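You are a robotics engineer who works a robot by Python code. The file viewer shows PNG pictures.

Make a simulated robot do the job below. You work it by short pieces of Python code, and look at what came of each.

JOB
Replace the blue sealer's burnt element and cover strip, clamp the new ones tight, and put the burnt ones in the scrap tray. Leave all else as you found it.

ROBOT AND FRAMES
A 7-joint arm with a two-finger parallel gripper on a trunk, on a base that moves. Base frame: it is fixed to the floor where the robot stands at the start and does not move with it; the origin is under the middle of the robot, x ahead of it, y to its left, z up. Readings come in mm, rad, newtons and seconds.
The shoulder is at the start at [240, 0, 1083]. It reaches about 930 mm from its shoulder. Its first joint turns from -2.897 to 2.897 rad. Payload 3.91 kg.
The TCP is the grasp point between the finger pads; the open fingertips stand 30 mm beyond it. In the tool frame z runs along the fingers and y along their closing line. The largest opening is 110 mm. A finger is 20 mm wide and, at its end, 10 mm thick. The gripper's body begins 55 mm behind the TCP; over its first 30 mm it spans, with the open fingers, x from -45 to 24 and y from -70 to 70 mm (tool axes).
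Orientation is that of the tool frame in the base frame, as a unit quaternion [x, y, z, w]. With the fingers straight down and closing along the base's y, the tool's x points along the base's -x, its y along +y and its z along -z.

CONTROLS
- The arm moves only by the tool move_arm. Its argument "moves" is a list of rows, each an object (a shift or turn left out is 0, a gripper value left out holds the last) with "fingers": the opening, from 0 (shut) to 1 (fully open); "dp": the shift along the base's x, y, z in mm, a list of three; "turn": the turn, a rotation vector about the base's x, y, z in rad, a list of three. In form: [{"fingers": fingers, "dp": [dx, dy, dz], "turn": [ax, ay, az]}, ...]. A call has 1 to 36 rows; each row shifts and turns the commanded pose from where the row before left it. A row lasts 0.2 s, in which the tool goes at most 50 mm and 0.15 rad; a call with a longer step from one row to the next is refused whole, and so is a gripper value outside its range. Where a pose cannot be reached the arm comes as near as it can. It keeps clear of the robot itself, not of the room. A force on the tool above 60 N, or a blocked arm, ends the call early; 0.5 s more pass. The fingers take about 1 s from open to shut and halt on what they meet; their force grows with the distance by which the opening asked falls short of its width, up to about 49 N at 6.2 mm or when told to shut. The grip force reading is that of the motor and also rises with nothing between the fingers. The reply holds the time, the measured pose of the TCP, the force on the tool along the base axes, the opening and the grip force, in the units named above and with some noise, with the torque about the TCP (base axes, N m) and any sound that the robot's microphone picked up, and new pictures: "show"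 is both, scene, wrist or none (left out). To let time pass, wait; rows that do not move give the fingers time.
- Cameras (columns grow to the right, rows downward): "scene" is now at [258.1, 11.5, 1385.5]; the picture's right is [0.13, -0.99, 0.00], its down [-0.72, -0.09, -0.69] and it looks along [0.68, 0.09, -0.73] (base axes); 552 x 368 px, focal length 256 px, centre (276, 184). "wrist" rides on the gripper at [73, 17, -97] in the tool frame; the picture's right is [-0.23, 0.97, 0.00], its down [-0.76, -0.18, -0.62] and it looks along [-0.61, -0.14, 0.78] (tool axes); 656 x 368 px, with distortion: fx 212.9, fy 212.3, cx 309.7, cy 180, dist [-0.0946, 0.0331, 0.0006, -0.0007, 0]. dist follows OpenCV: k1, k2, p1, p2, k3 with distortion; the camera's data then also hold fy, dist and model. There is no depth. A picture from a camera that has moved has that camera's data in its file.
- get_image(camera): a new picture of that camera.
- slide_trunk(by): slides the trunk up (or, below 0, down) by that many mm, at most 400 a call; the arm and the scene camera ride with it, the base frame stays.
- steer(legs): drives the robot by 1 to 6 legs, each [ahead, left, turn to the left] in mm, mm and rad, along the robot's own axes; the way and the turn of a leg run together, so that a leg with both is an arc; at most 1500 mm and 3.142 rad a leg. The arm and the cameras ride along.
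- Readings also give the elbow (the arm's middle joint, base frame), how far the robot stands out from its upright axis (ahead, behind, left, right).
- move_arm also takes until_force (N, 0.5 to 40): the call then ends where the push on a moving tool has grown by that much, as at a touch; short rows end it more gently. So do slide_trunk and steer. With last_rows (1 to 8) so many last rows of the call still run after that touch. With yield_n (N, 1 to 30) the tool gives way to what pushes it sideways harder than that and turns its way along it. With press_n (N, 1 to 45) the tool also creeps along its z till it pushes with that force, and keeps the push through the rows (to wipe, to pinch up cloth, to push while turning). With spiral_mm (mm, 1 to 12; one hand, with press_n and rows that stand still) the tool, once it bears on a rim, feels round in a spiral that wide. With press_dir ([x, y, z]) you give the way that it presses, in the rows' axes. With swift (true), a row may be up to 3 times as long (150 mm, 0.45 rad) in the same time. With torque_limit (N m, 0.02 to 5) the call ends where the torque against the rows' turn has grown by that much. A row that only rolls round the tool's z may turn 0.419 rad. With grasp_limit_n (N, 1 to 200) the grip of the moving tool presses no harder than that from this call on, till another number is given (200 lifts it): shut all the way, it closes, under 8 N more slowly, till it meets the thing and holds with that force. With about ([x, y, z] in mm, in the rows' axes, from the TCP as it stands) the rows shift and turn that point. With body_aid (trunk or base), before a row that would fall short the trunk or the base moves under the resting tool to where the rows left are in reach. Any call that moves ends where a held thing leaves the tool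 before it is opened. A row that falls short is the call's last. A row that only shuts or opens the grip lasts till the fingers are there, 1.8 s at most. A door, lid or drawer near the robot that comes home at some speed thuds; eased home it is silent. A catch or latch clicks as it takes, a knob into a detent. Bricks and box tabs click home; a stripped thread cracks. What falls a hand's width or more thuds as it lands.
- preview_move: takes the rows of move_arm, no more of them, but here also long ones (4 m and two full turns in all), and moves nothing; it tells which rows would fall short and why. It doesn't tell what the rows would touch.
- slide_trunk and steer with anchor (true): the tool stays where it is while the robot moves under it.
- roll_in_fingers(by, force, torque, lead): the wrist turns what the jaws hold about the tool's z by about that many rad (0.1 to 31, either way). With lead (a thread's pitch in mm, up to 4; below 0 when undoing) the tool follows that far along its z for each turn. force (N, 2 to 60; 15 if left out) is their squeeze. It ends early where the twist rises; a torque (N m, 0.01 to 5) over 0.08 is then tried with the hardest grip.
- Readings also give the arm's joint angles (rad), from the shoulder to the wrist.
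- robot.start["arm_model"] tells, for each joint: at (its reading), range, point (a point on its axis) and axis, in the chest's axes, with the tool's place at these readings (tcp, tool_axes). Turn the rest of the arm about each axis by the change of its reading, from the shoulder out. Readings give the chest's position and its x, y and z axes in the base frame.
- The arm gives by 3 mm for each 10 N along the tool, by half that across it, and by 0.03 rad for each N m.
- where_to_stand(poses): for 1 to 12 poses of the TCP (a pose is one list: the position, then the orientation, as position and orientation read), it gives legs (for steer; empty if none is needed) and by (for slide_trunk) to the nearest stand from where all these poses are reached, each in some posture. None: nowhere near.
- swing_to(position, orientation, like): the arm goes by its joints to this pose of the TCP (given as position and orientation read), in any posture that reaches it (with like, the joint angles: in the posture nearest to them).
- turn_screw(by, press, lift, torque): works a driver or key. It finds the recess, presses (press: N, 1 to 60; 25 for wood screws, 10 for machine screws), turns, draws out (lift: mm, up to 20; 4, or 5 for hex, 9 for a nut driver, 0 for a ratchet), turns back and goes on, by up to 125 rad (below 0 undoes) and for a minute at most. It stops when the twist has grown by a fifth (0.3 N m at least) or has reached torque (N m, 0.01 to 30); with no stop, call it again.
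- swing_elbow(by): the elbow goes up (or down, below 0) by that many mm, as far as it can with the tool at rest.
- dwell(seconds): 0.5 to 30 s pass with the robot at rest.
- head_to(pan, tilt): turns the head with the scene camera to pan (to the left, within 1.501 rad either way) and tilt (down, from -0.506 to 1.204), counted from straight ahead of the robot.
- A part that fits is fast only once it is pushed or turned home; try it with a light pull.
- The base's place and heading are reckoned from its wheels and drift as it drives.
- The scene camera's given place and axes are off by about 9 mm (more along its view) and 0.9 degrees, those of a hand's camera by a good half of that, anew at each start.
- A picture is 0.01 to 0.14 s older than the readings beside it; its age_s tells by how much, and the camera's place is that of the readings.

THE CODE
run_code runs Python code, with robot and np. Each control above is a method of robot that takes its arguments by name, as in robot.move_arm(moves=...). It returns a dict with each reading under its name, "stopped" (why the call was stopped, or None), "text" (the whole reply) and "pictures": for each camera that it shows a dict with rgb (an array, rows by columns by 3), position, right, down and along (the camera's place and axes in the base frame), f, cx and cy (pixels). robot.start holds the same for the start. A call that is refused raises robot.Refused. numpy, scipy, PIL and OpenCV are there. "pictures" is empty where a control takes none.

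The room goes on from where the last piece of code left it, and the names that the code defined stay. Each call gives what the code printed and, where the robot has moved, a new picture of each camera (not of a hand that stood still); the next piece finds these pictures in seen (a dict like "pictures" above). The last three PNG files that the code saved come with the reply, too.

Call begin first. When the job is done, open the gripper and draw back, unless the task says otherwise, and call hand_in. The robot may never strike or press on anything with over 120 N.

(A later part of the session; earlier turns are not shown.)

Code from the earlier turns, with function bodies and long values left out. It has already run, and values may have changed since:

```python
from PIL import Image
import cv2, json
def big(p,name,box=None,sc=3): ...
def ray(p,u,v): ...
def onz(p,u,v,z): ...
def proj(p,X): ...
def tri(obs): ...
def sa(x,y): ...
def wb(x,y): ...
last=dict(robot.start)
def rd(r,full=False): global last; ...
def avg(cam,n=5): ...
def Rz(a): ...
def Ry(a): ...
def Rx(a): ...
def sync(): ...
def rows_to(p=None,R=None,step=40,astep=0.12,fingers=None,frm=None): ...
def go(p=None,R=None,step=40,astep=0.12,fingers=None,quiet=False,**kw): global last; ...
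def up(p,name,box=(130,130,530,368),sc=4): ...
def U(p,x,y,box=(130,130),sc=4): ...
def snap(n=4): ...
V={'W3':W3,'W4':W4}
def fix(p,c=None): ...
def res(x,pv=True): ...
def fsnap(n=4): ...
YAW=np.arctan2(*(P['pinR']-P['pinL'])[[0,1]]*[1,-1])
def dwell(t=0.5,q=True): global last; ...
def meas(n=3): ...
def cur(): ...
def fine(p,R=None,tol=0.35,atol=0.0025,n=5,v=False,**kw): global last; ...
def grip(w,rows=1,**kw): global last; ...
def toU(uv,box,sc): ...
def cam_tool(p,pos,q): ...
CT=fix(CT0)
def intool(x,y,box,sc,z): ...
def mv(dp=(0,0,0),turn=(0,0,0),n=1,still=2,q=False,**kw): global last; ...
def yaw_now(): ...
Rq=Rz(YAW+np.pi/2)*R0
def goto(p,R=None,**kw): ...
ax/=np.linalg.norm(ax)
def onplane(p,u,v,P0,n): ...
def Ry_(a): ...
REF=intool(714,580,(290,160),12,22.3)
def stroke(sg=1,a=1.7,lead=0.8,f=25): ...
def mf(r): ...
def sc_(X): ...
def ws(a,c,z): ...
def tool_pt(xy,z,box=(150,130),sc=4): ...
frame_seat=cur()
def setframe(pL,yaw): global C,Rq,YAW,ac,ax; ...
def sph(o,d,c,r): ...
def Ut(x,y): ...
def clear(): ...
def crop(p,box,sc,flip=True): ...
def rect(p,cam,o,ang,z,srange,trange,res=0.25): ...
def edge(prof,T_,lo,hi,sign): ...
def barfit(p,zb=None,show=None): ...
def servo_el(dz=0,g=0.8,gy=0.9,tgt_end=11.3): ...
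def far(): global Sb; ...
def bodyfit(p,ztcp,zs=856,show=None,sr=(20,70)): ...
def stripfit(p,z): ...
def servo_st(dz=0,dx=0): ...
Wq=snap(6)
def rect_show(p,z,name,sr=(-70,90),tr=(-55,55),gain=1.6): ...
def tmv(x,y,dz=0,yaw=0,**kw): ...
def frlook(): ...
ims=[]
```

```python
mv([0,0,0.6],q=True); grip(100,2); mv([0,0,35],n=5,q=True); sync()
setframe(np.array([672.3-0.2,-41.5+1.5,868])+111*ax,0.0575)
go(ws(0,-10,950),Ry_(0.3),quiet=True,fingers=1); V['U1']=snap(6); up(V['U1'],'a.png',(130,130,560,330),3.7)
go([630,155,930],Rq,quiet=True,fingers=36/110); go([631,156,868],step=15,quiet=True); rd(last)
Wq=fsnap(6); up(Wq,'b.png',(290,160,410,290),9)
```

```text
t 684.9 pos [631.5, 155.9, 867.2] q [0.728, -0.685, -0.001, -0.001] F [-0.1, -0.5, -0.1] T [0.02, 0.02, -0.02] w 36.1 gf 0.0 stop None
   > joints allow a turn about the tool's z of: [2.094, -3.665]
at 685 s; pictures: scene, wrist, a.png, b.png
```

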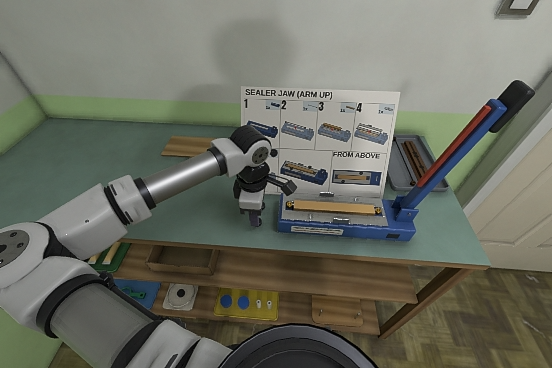

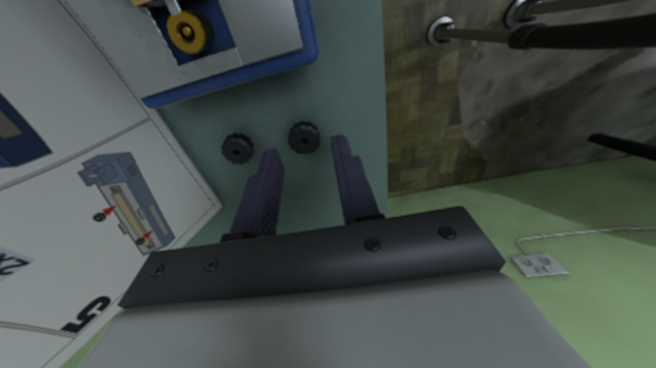

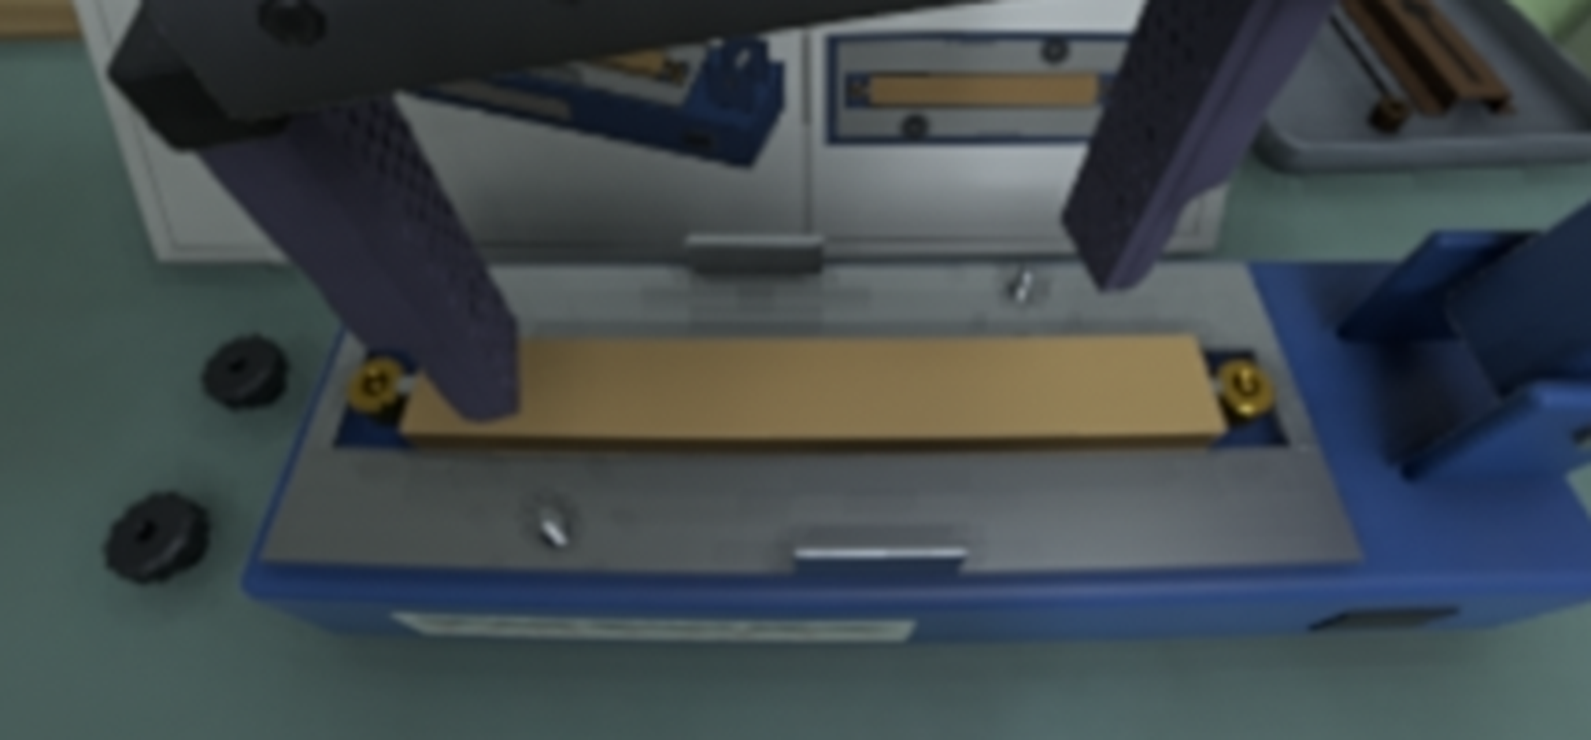

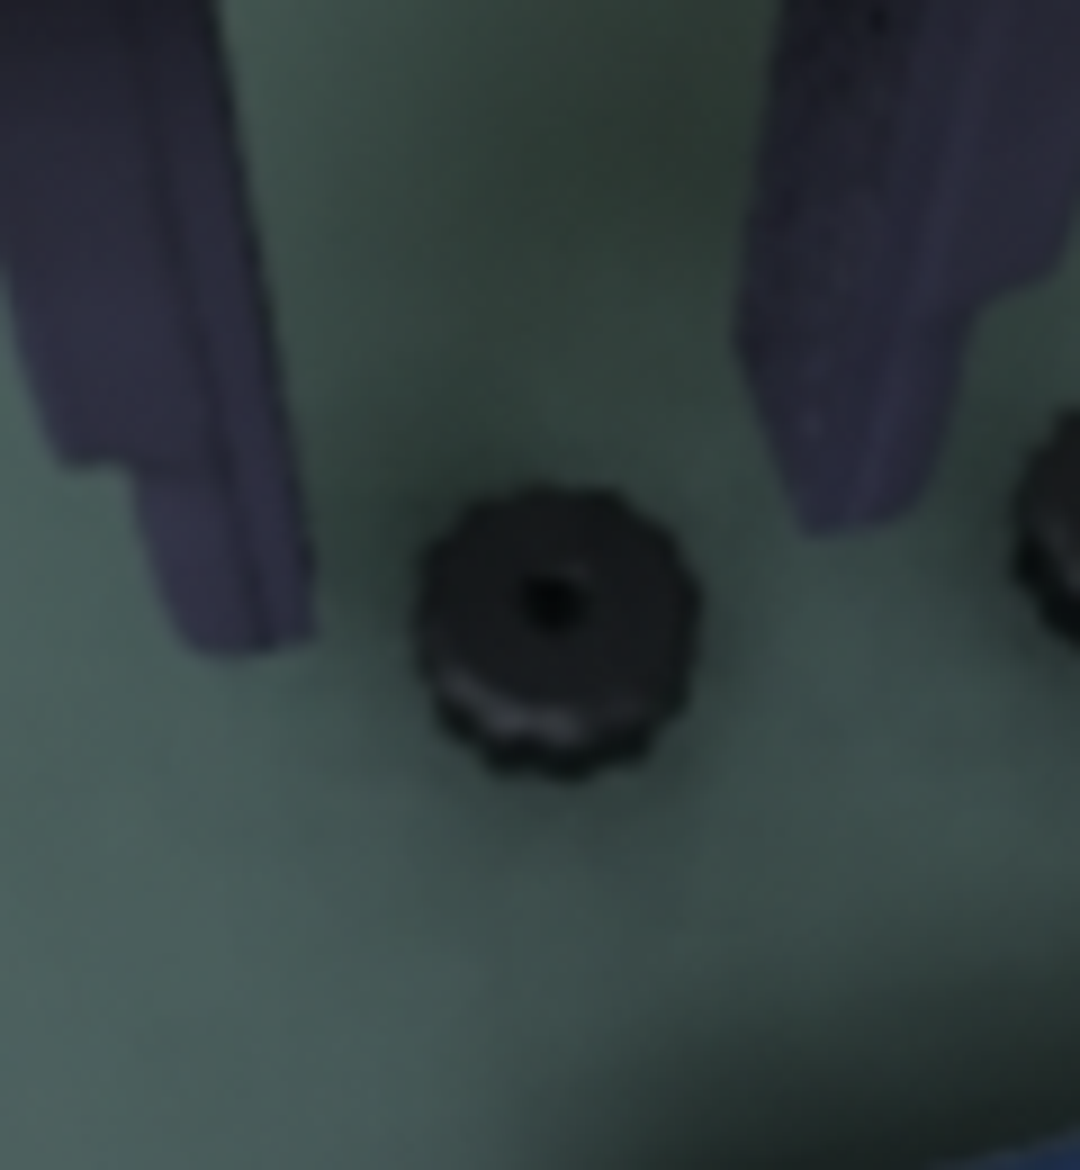

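```python
def nutpos(p,z,guess=None):
    # darkest blob = the nut's bore
    g=REF[:2] if guess is None else guess
    im,S,T_=rect(p,CT,g,0,z,(-6,6),(-6,6),0.2); a=cv2.GaussianBlur(im.mean(2),(0,0),5)
    i,j=np.unravel_index(np.argmin(a),a.shape); return np.array([g[0]+S[i],g[1]+T_[j]])
e=intool(552,600,(290,160),9,45.4)-REF; print(e,nutpos(Wq,45.4)-REF[:2])
tmv(e[0],e[1],-12); tmv(0,0,-11)
for i in range(3):
    Wq=snap(6); e=nutpos(Wq,22.3+last['position'][2]-844)-REF[:2]; print(last['position'],e)
    if np.abs(e).max()<0.5: break
    tmv(0.8*e[0],0.8*e[1],0.5*(844-last['position'][2]))
rd(grip(0,3,grasp_limit_n=8)); rd(grip(0,3,grasp_limit_n=30))
mv([0,0,20],n=4,q=True); Wq=snap(6); up(Wq,'a.png',(290,160,410,260),12); print(nutpos(Wq,22.3)-REF[:2])
```

```text
[ 1.59 -1.17 23.1 ] [ 1.8 -1. ]
[631.8, 155.0, 844.9] [ 0.6 -0.2]
[630.7, 154.4, 844.9] [-0.4  0. ]
t 691.1 pos [630.7, 154.3, 844.9] q [0.728, -0.685, -0.001, -0.001] F [0.7, 0.0, -0.5] T [-0.02, 0.0, -0.04] w 23.5 gf 10.2 stop None
   > mean force: [-0.08, -0.01, -0.13]
   > joints allow a turn about the tool's z of: [2.094, -3.84]
t 692.0 pos [630.7, 154.3, 844.9] q [0.728, -0.685, -0.001, -0.001] F [0.0, 0.5, -0.5] T [0.0, 0.0, -0.02] w 23.1 gf 27.4 stop None
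   > mean force: [-0.19, -0.12, -0.08]
   > joints allow a turn about the tool's z of: [2.094, -3.84]
[0.  0.6]
at 693 s; pictures: scene, wrist, a.png
```

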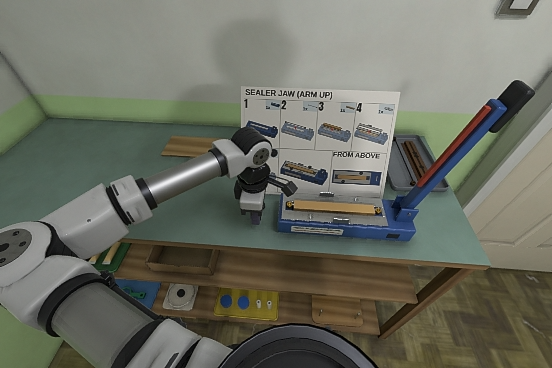

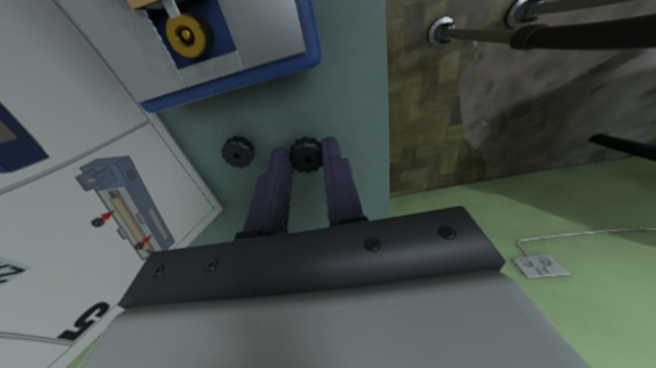

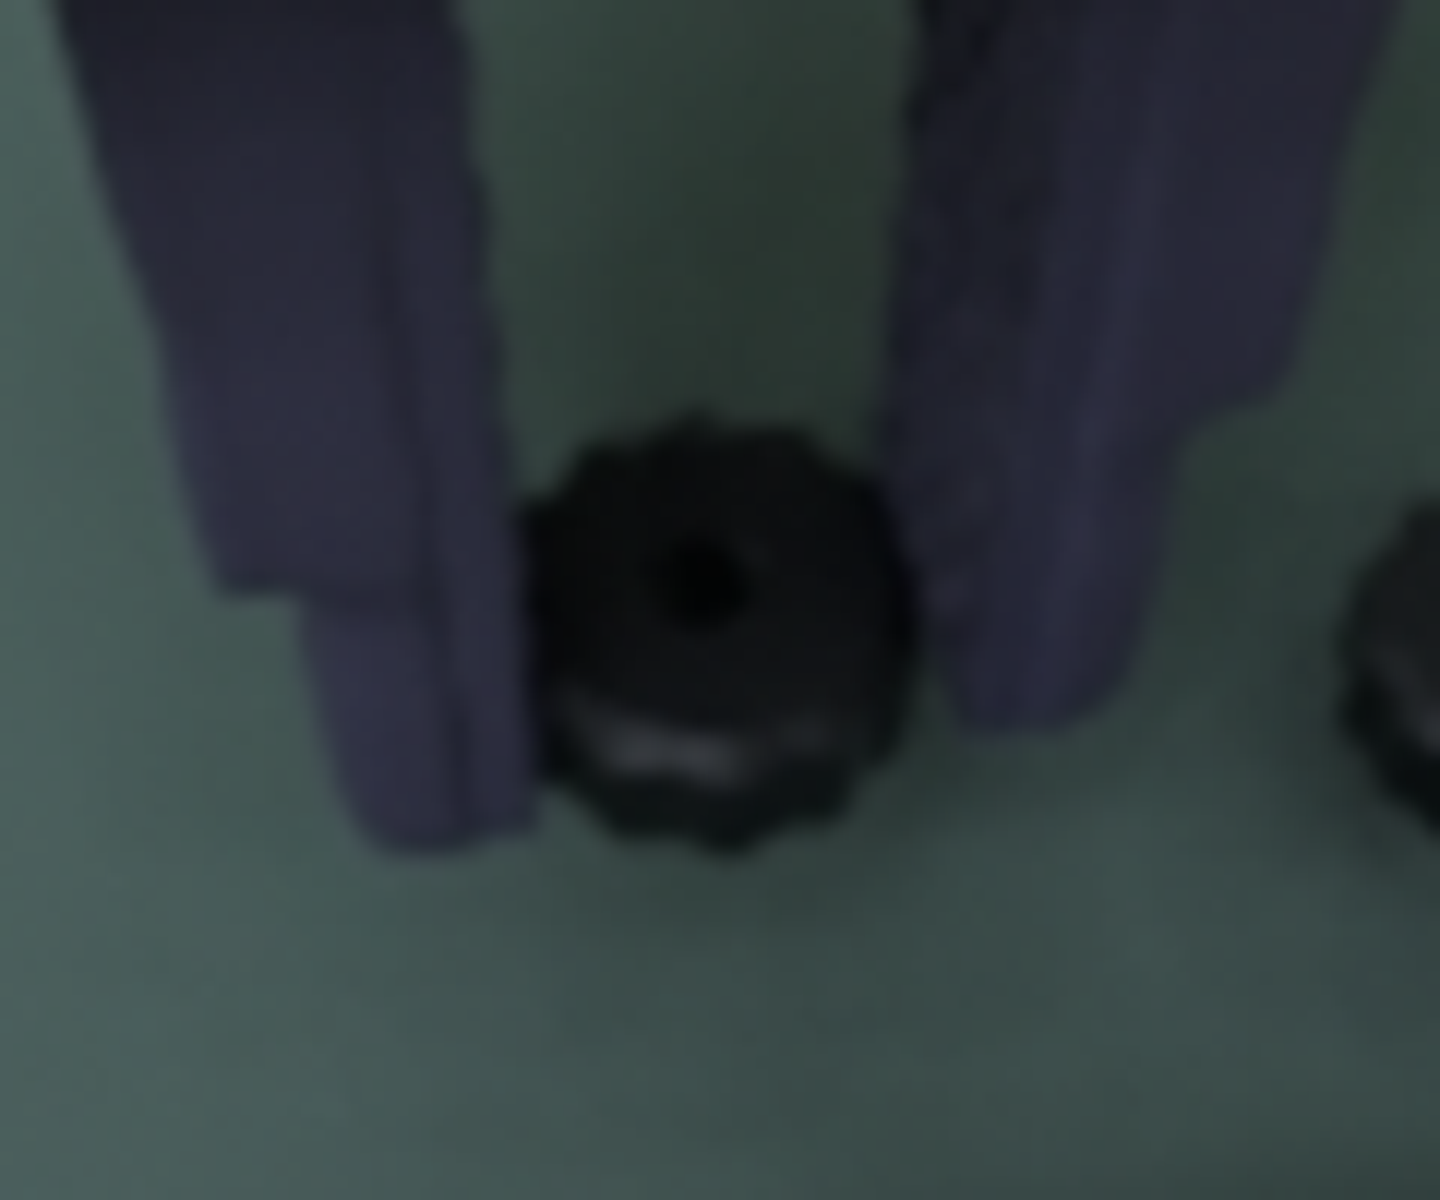

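```python
sync(); go([632,150,940],step=20,quiet=True); go([634.6,19.2,940],Rq,step=25,quiet=True); go([634.6,19.2,932],step=4,quiet=True); rd(last)
Wq=snap(6); up(Wq,'a.png',(290,160,470,368),6)
rect_show(Wq,last['position'][2]-861,'b.png',(-30,100),(-60,25),1.8)
```

```text
t 696.9 pos [633.6, 19.0, 931.8] q [0.725, -0.689, 0.003, 0.0] F [-0.8, 0.1, -0.3] T [0.0, 0.01, -0.04] w 23.1 gf 27.8 stop None
   > joints allow a turn about the tool's z of: [2.618, -3.491]
at 697 s; pictures: scene, wrist, a.png, b.png
```

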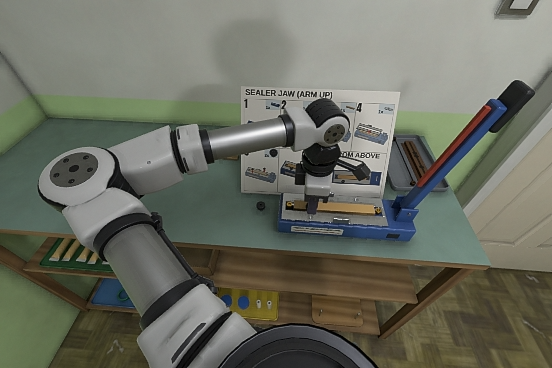

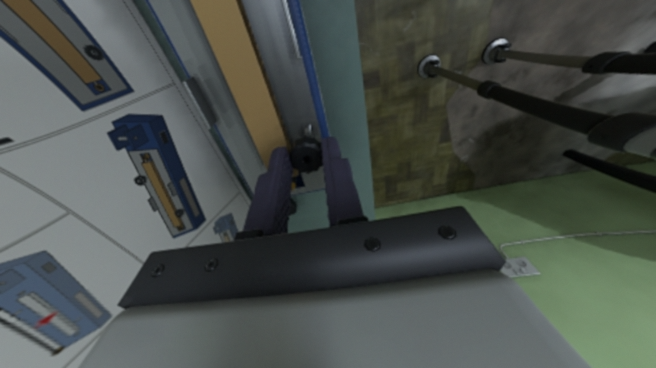

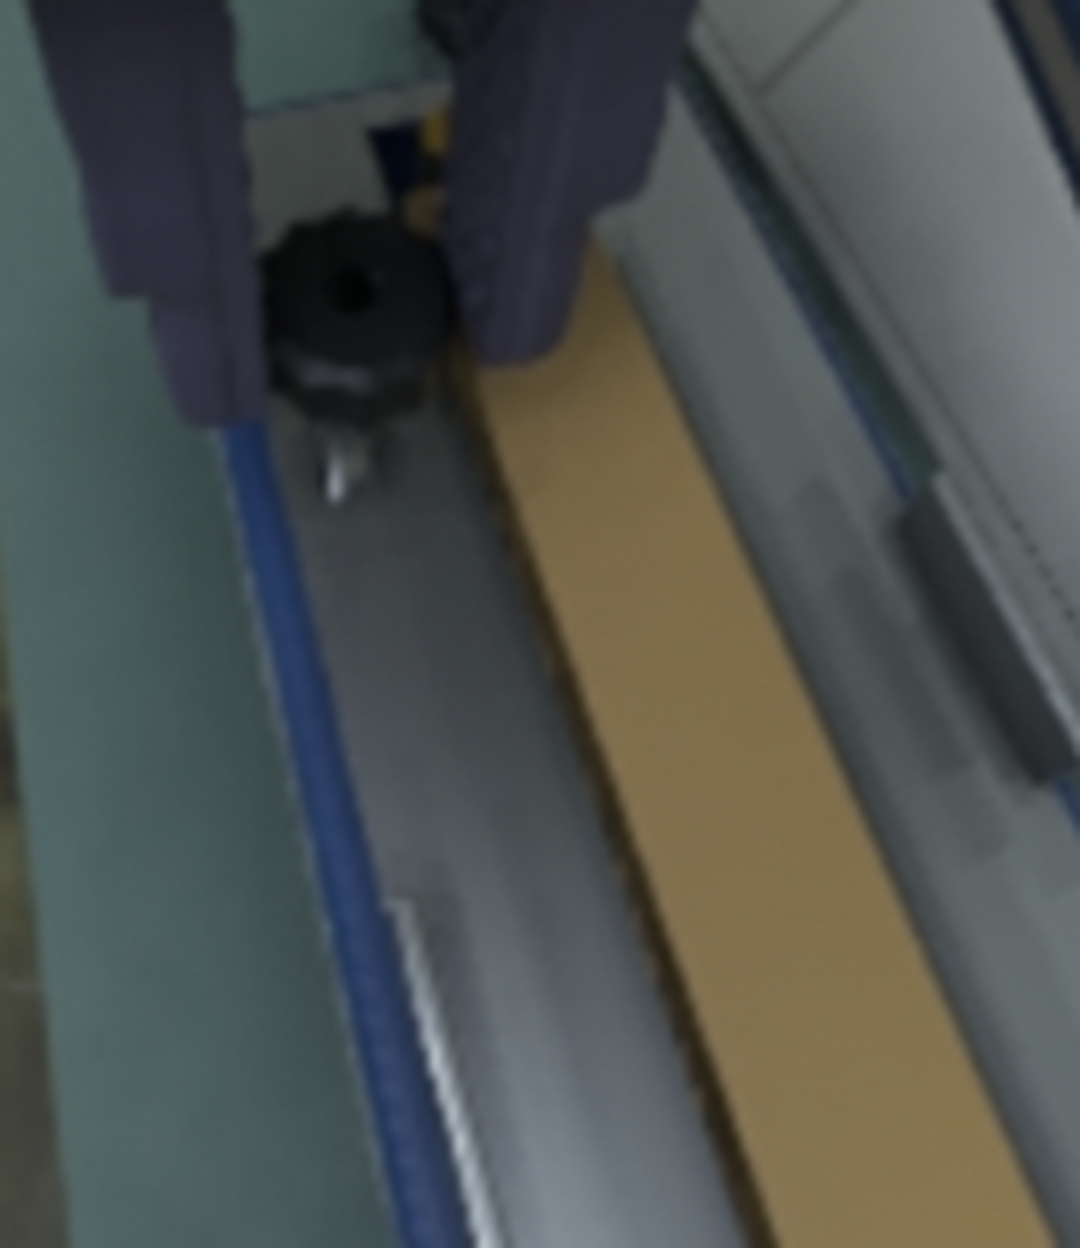

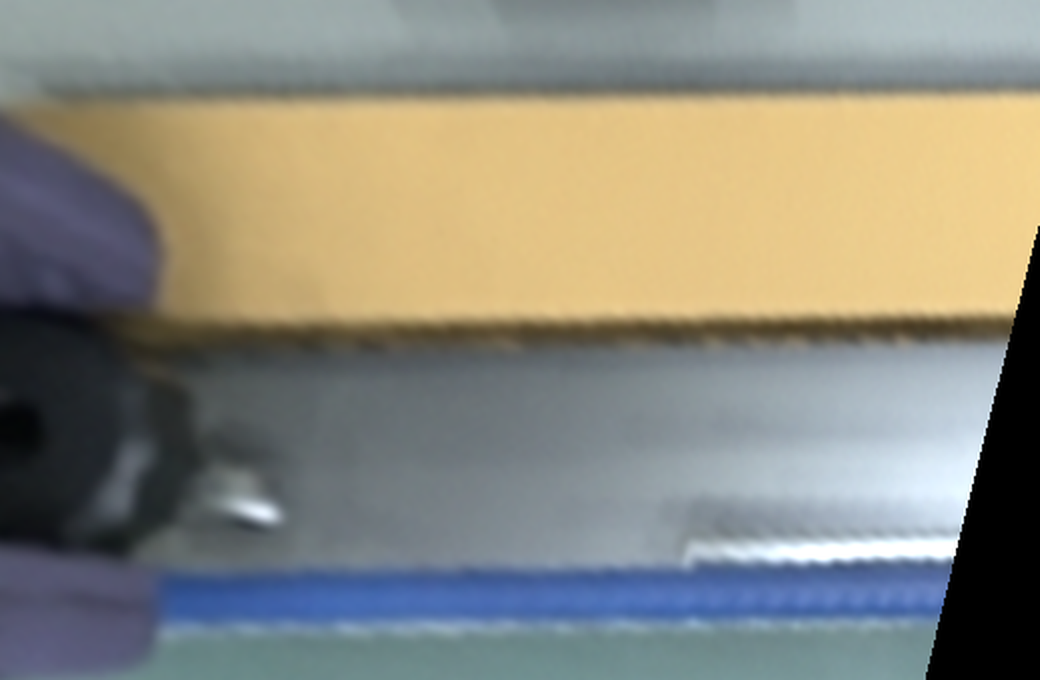

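```python
def studN():
    p=snap(5); zt=last['position'][2]
    z=zt-870
    for it in range(2):
        im,S,T_=rect(p,CT,[0,0],0,z,(20,60),(-55,-8)); g=(im[:,:,0]-im[:,:,2]).mean(0)
        a_,b_=edge(g,T_,-53,-38,1),edge(im[:,:,0].mean(0),T_,-26,-12,-1)
        w=b_-a_; z=(z+96.2)*26.4/w-96.2 if it==0 and False else z
    c_=(a_+b_)/2
    im,S,T_=rect(p,CT,[0,0],0,zt-875.5,(40,75),(c_+40,c_+42)); xe=edge(im.mean((1,2)),S,46,68,1)
    return np.array([xe-55.5,c_+33.3-0.4]),w
for dz in(-6,-5,-3,0):
    e,w=studN(); print(last['position'],e,round(w,2))
    if dz==0 and np.abs(e).max()<0.6: break
    tmv(0.8*e[0],0.8*e[1],dz)
e,w=studN(); print(last['position'],e,round(w,2))
for i in range(10):
    mv([0,0,-1.5],n=2,still=3,q=True); F=mf(last); print(last['position'],F,studN()[0])
    if F[2]>2.5 or np.abs(F[:2]).max()>6: break
up(snap(),'a.png',(290,160,410,260),9)
```

```text
[633.6, 19.0, 931.8] [1.99 1.84] 26.42
[632.6, 16.7, 926.1] [0.67 0.37] 26.41
[633.4, 18.5, 920.1] [0.82 0.74] 26.27
[632.6, 15.6, 917.0] [-0.05 -0.13] 26.33
[632.6, 15.6, 917.0] [-0.05 -0.13] 26.32
[633.0, 15.5, 917.2] [0.22 0.53 0.19] [-0.18 -0.39]
[632.5, 15.6, 914.6] [ 0.05 -0.16 -0.05] [-0.25 -0.14]
[633.2, 16.0, 913.5] [-0.22 -0.28  0.14] [-0.25 -0.31]
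[632.6, 17.6, 912.2] [-0.05  0.15  0.05] [-0.14 -0.37]
[633.1, 15.7, 910.2] [ 0.34 -0.33 -0.4 ] [-0.24 -0.17]
[633.8, 15.6, 908.5] [ 0.89 -0.17  0.11] [-0.18  0.52]
[633.8, 15.5, 908.5] [ 0.71 -0.29  5.48] [-0.12  0.52]
at 708 s; pictures: scene, wrist, a.png
```

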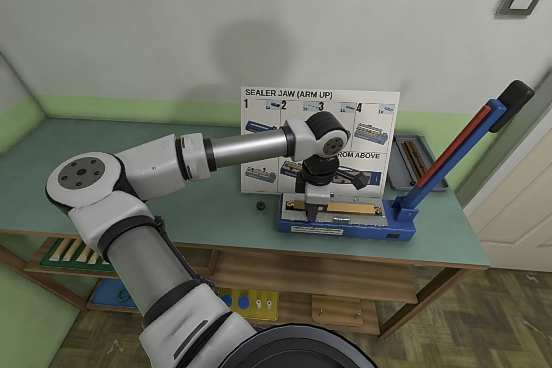

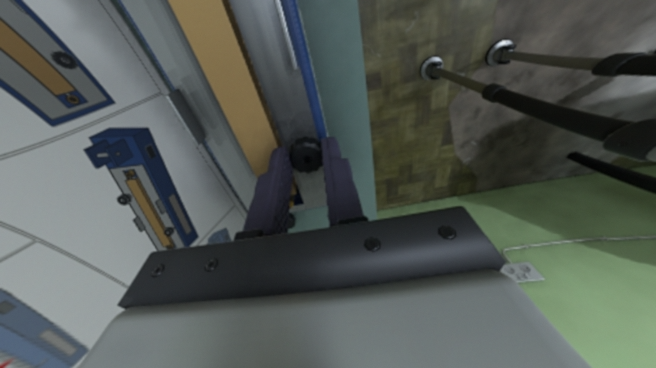

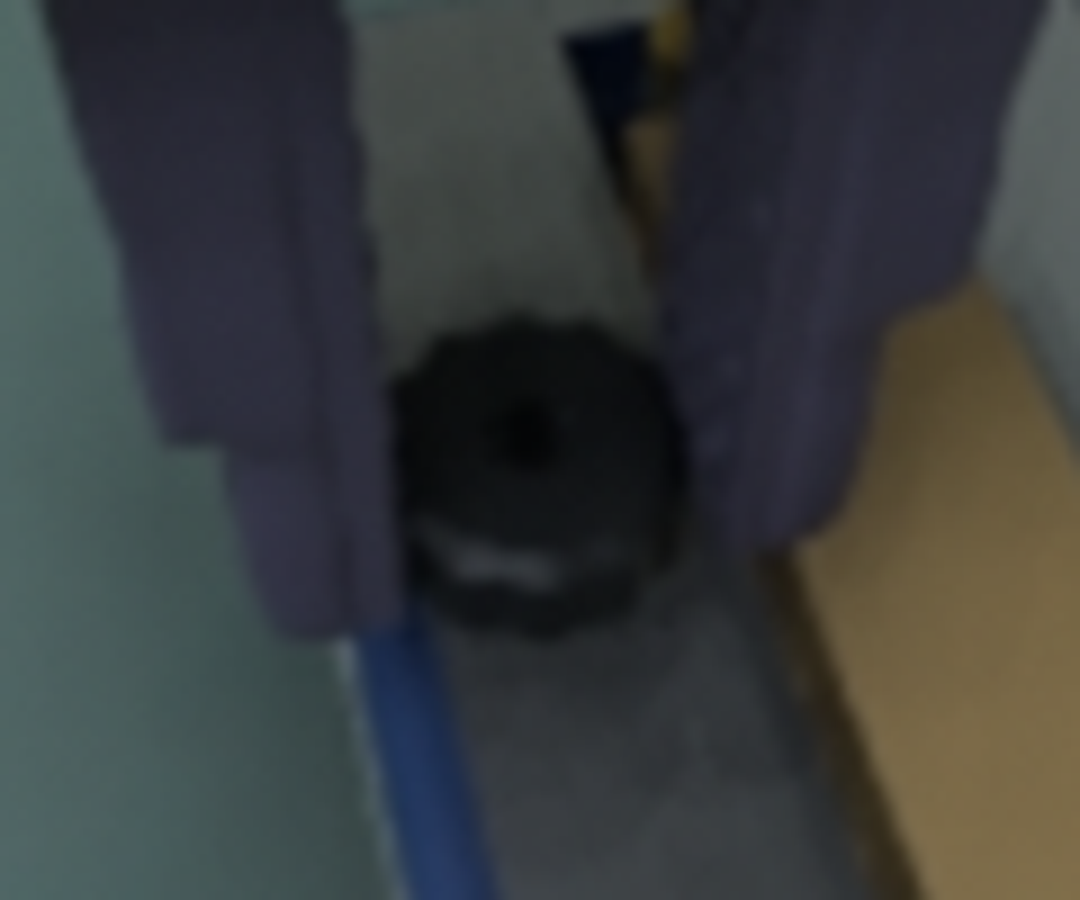

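```python
mv([0,0,0.4],q=True)
r=mv(turn=[0,0,2.4],n=8,still=3,q=True); print(last['position'],mf(r),last['ft_torque'],last['joint angles'][6])
for i in range(4):
    r=mv([0,0,-0.15],turn=[0,0,-1.17],n=9,still=3,q=True,torque_limit=0.25); print(last['position'],mf(r),last['ft_torque'],last['joint angles'][6])
    if r['stopped']: break
for i in range(3):
    r=mv([0,0,1.2],n=1,still=4,q=True); print('pull',last['position'],mf(r))
    if mf(r)[2]<-2: break
npull=i+1
```

```text
[631.9, 16.6, 907.1] [-0.5   1.64  0.02] [0.05, 0.02, -0.16] -1.976
[631.8, 15.7, 907.0] [-3.71  4.79  0.44] [0.06, 0.02, 0.01] -0.82
[632.4, 17.6, 907.4] [-1.98  7.88 -2.03] [0.16, -0.04, 0.03] 0.337
[633.9, 18.1, 906.9] [ 4.16  5.01 -2.3 ] [0.19, -0.15, 0.02] 1.504
[633.6, 17.0, 905.8] [ 2.83  0.71 -2.75] [0.01, -0.19, 0.0] 2.674
pull [633.6, 17.0, 905.8] [ 3.    0.53 -5.32]
at 722 s; pictures: scene, wrist
```

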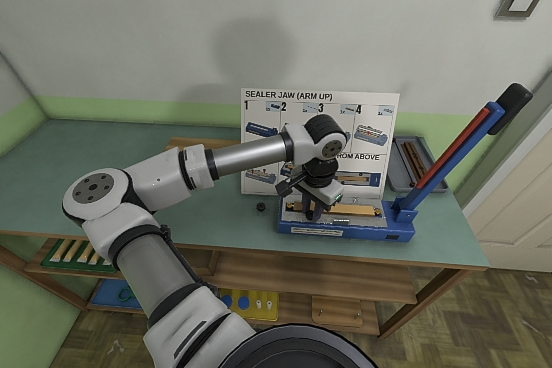

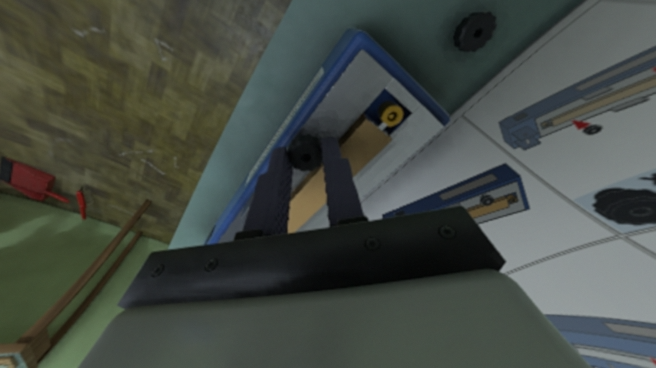

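```python
mv([0,0,-2.0],q=True); grip(34,2)
mv(turn=[0,0,3.0],n=8,q=True)
for i in range(3):
    e=nutpos(snap(6),22.3)-REF[:2]; print(last['position'],e)
    if np.abs(e).max()<0.5: break
    tmv(0.7*e[0],0.7*e[1])
r=rd(robot.roll_in_fingers(by=15,force=15,lead=0.8,torque=0.08),True)
up(snap(),'a.png',(290,160,410,260),9)
```

```text
[632.9, 15.7, 906.6] [-1.2 -1.2]
[633.2, 16.9, 907.8] [ 0.4 -0.8]
[633.8, 17.5, 907.0] [0.4 1.2]
time: 780.2
position: [633.0, 17.3, 905.1]
orientation: [0.048, 0.999, 0.001, 0.004]
contact_force: [0.1, -0.4, -0.6]
mean force: [0.03, -0.17, 0.12]
ft_torque: [0.01, -0.01, -0.03]
grip_width: 38.8
grasp_force: 0.1
joint angles: [-1.042, 1.737, 1.562, 2.178, 1.436, 1.48, 2.128]
elbow: [436.9, 323.5, 1138.2]
trunk travel left (down, up): [-593.0, 89.0]
robot x, y, heading: [-2.5, 29.7, 0.022]
stands out: [683.0, 340.0, 357.0, 340.0]
chest position: [137.8, 28.6, 1076.8]
chest axes: [[0.9998, 0.0208, 0.0], [-0.0208, 0.9998, 0.0], [0.0, 0.0, 1.0]]
head pan, tilt: [0.129, 0.812]
fingers rolled: 14.992
strokes: 6
at 780 s; pictures: scene, wrist, a.png
```

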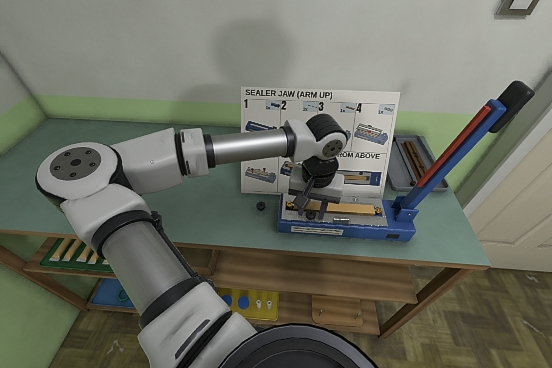

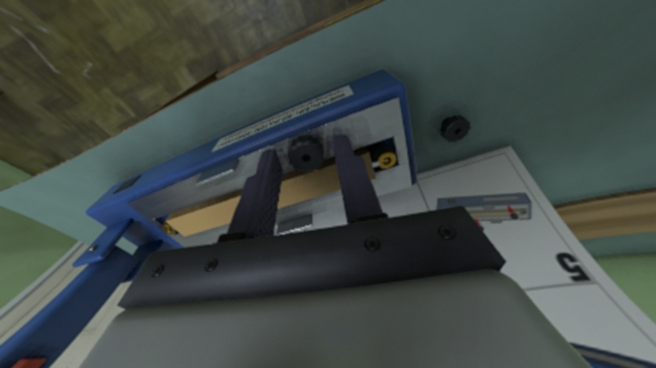

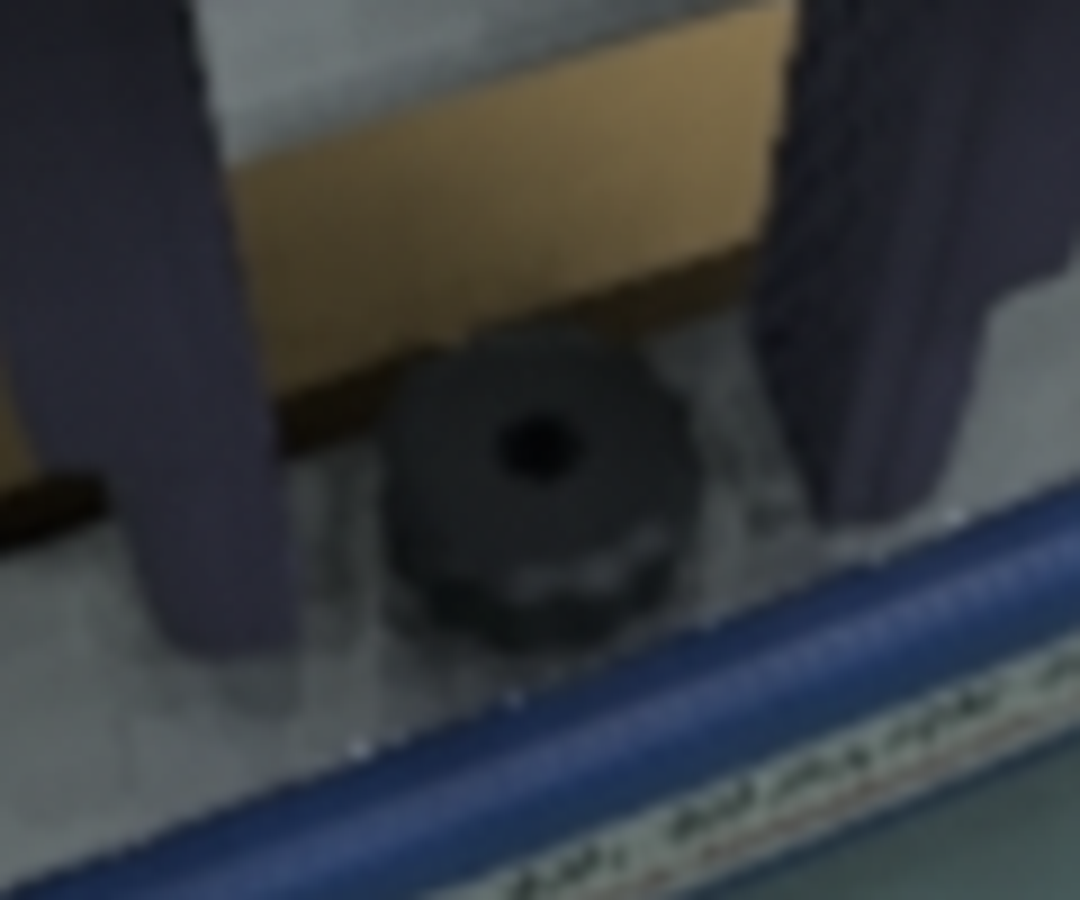

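```python
r=rd(robot.roll_in_fingers(by=10,force=15,lead=0.8,torque=0.08),True)
up(snap(),'a.png',(290,160,410,260),9)
```

```text
time: 828.6
position: [632.5, 16.9, 902.1]
orientation: [0.832, -0.555, 0.001, -0.003]
contact_force: [0.2, 0.1, 0.0]
mean force: [-0.08, -0.13, -0.05]
ft_torque: [-0.03, -0.01, 0.01]
grip_width: 37.6
grasp_force: 0.1
joint angles: [-1.035, 1.885, 1.644, 2.18, 1.358, 1.335, 0.087]
elbow: [434.3, 311.9, 1188.0]
trunk travel left (down, up): [-591.0, 91.0]
robot x, y, heading: [-2.5, 29.7, 0.022]
stands out: [696.0, 340.0, 350.0, 340.0]
chest position: [137.8, 28.6, 1076.8]
chest axes: [[0.9998, 0.0208, 0.0], [-0.0208, 0.9998, 0.0], [0.0, 0.0, 1.0]]
head pan, tilt: [0.129, 0.812]
fingers rolled: 8.011
strokes: 5
stopped: the twist at the wrist rose to the torque asked for
at 829 s; pictures: scene, wrist, a.png
```

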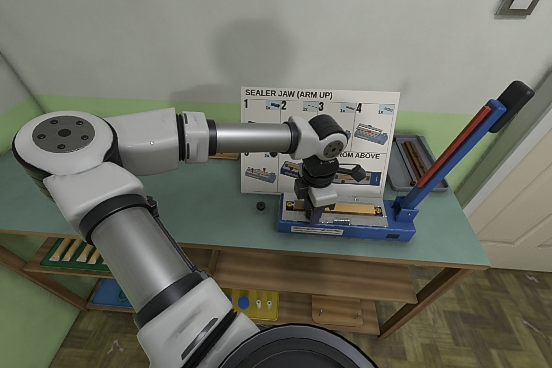

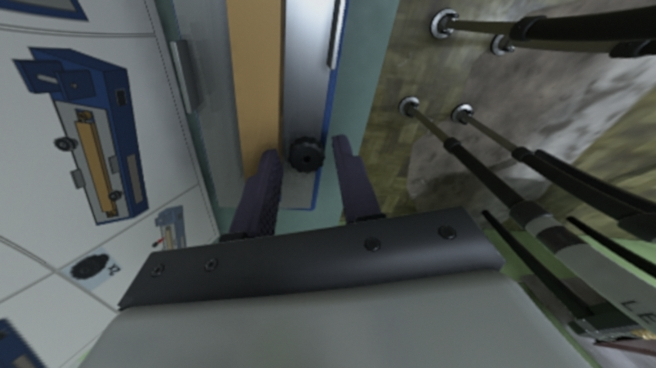

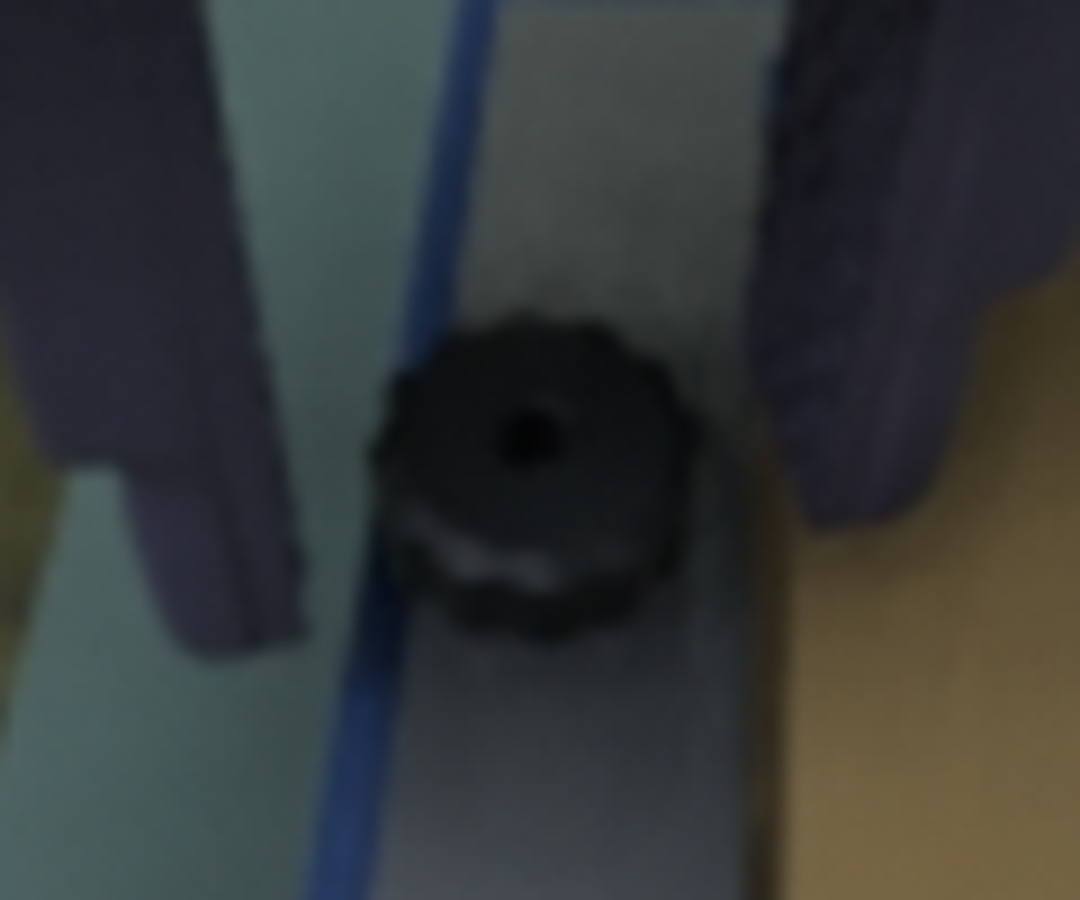

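```python
sync(); mv([0,0,35],n=4,q=True); go([686.5,154.5,935],Rq,quiet=True,fingers=36/110); go([686.5,154.5,868],step=15,quiet=True)
Wq=snap(6); e=nutpos(Wq,22.3+last['position'][2]-844)-REF[:2]; print(last['position'],e); up(Wq,'b.png',(290,160,410,290),6)
if np.abs(e).max()<4.5:
    tmv(e[0],e[1],-12); tmv(0,0,-11.5)
    for i in range(4):
        Wq=snap(6); e=nutpos(Wq,22.3+last['position'][2]-844)-REF[:2]; print(last['position'],e)
        if np.abs(e).max()<0.5: break
        tmv(0.7*e[0],0.7*e[1],0.5*(844-last['position'][2]))
    rd(grip(0,3,grasp_limit_n=8)); rd(grip(0,3,grasp_limit_n=30))
    mv([0,0,20],n=4,q=True); Wq=snap(6); up(Wq,'a.png',(290,160,410,260),9); print(nutpos(Wq,22.3)-REF[:2])
```

```text
[686.0, 155.2, 868.5] [ 0.6 -0.4]
[687.9, 154.2, 846.1] [0.  0.2]
t 836.9 pos [685.5, 153.4, 846.3] q [0.729, -0.685, 0.001, -0.001] F [-0.3, 0.8, 0.6] T [0.01, 0.02, 0.02] w 23.5 gf 4.9 stop None
   > mean force: [0.02, 0.11, 0.04]
   > joints allow a turn about the tool's z of: [2.094, -3.84]
t 838.0 pos [685.5, 153.4, 846.3] q [0.729, -0.685, 0.001, -0.001] F [-0.5, 0.1, 0.4] T [0.01, 0.02, 0.0] w 23.3 gf 26.4 stop None
   > mean force: [0.2, -0.07, 0.2]
   > joints allow a turn about the tool's z of: [2.094, -3.84]
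[0.8 1. ]
at 839 s; pictures: scene, wrist, b.png, a.png
```

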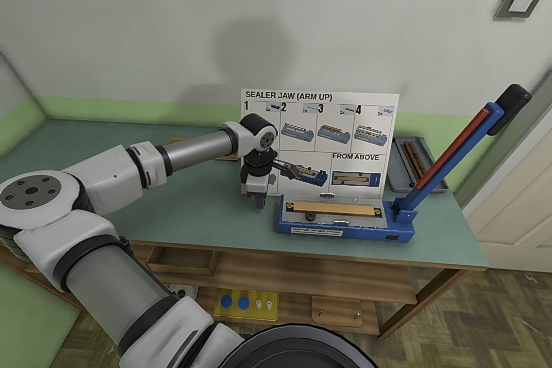

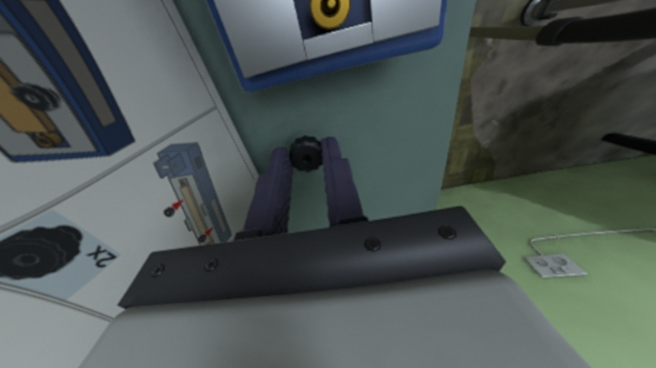

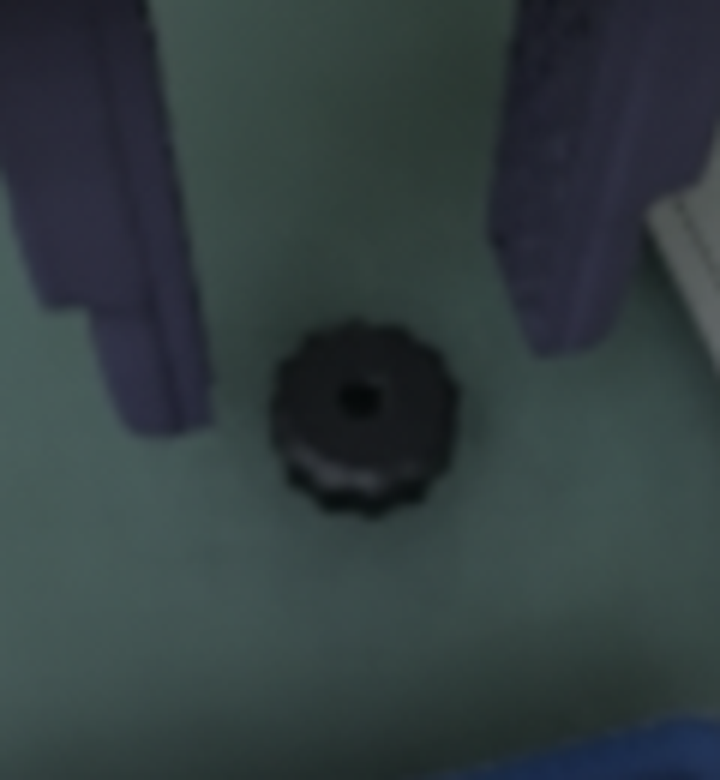

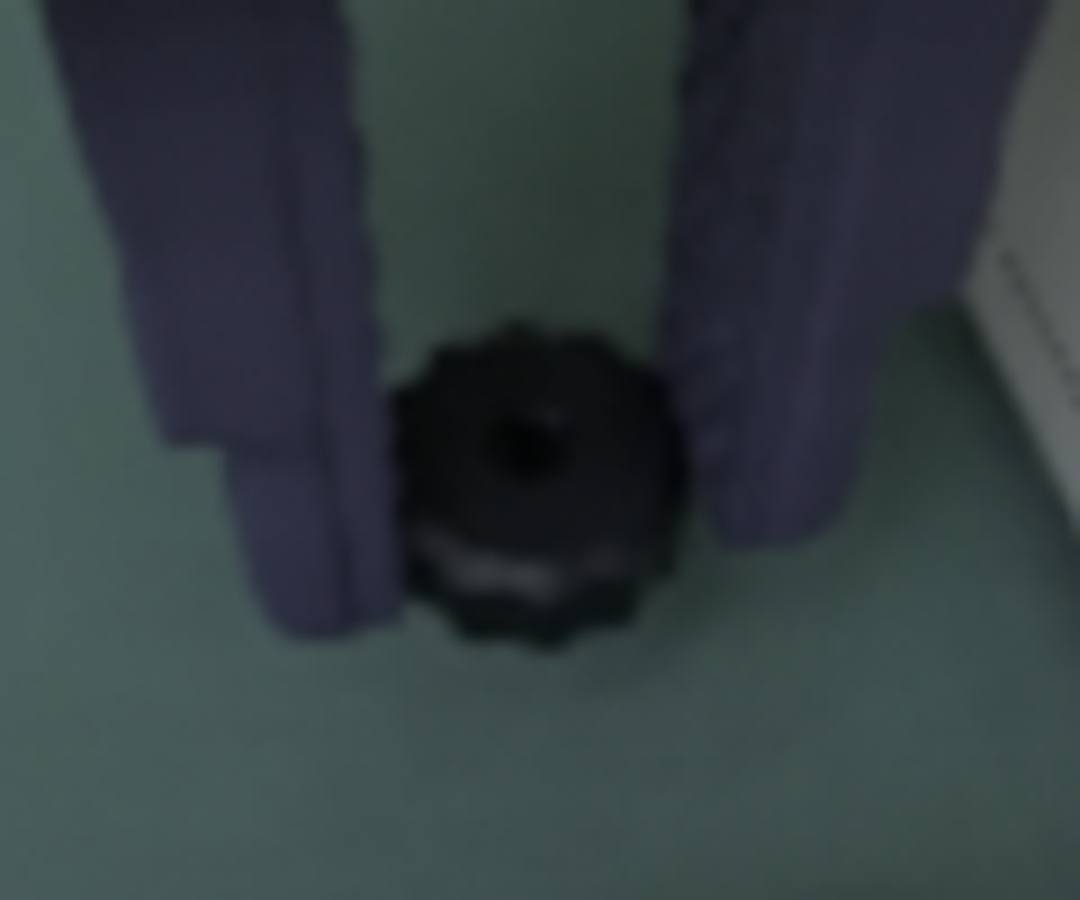

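```python
sync(); go([680,150,950],step=20,quiet=True); go([680,60,950],Ry_(3.2),step=25,quiet=True); go([700,-40,950],Ry_(YAW+1.5*np.pi),step=25,quiet=True); print(last['joint angles'])
go([709.5,-97.5,945],step=20,quiet=True); go([709.5,-97.5,934],step=4,quiet=True); rd(last); print(last['joint angles'])
Wq=snap(6); rect_show(Wq,last['position'][2]-861,'b.png',(-30,100),(-60,25),1.5); print(studN())
```

```text
[-0.794, 1.918, 1.632, 1.906, 1.257, 1.407, -2.676]
t 849.0 pos [709.3, -96.8, 933.9] q [0.689, 0.725, 0.001, -0.001] F [0.4, 0.0, -0.4] T [-0.02, -0.04, 0.0] w 23.5 gf 26.3 stop None
   > joints allow a turn about the tool's z of: [5.76, -0.349]
[-0.637, 1.901, 1.682, 1.84, 1.274, 1.384, -2.756]
(array([-7.47, -0.32]), 25.095589671583827)
at 849 s; pictures: scene, wrist, b.png
```

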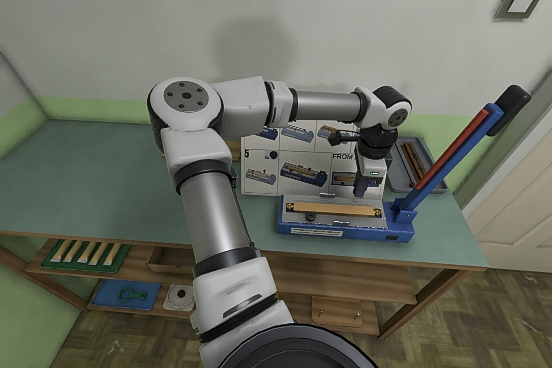

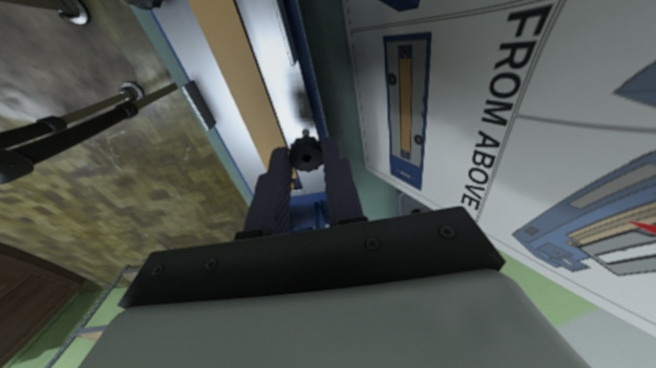

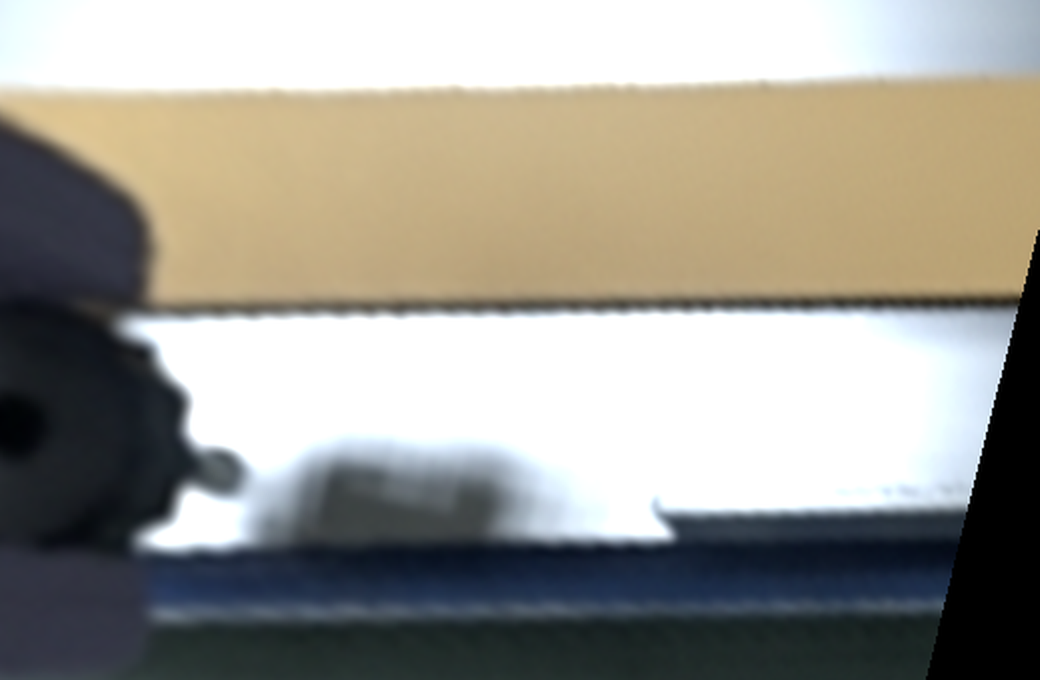

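```python
def studF(show=None):
    p=snap(5); zt=last['position'][2]
    im,S,T_=rect(p,CT,[0,0],0,zt-870,(20,60),(-55,-8)); b_=edge(im[:,:,0].mean(0),T_,-26,-14,-1); c_=b_-13.2
    im,S,T_=rect(p,CT,[0,0],0,zt-863,(40,75),(c_+39.5,c_+41)); xe=edge(im.mean((1,2)),S,48,64,-1)
    if show: rect_show(p,zt-861,show,(-30,100),(-60,25),1.2)
    return np.array([xe-55.3,c_+33.3-0.4])
for dz in(-6,-5,-3,0,0):
    e=studF(); print(last['position'],e)
    if np.abs(e).max()>4: print('odd'); break
    if dz==0 and np.abs(e).max()<0.6: break
    tmv(0.8*e[0],0.8*e[1],dz)
print(last['position'],studF('a.png'))
```

```text
[709.3, -96.8, 933.9] [-1.51 -0.97]
[709.4, -98.7, 927.8] [0.5  0.08]
[708.9, -99.0, 922.8] [ 0.4  -0.25]
[708.9, -97.9, 920.3] [-0.62 -0.32]
[708.5, -98.4, 920.3] [-0.11  0.11]
[708.5, -98.4, 920.3] [-0.11  0.11]
at 853 s; pictures: scene, wrist, a.png
```

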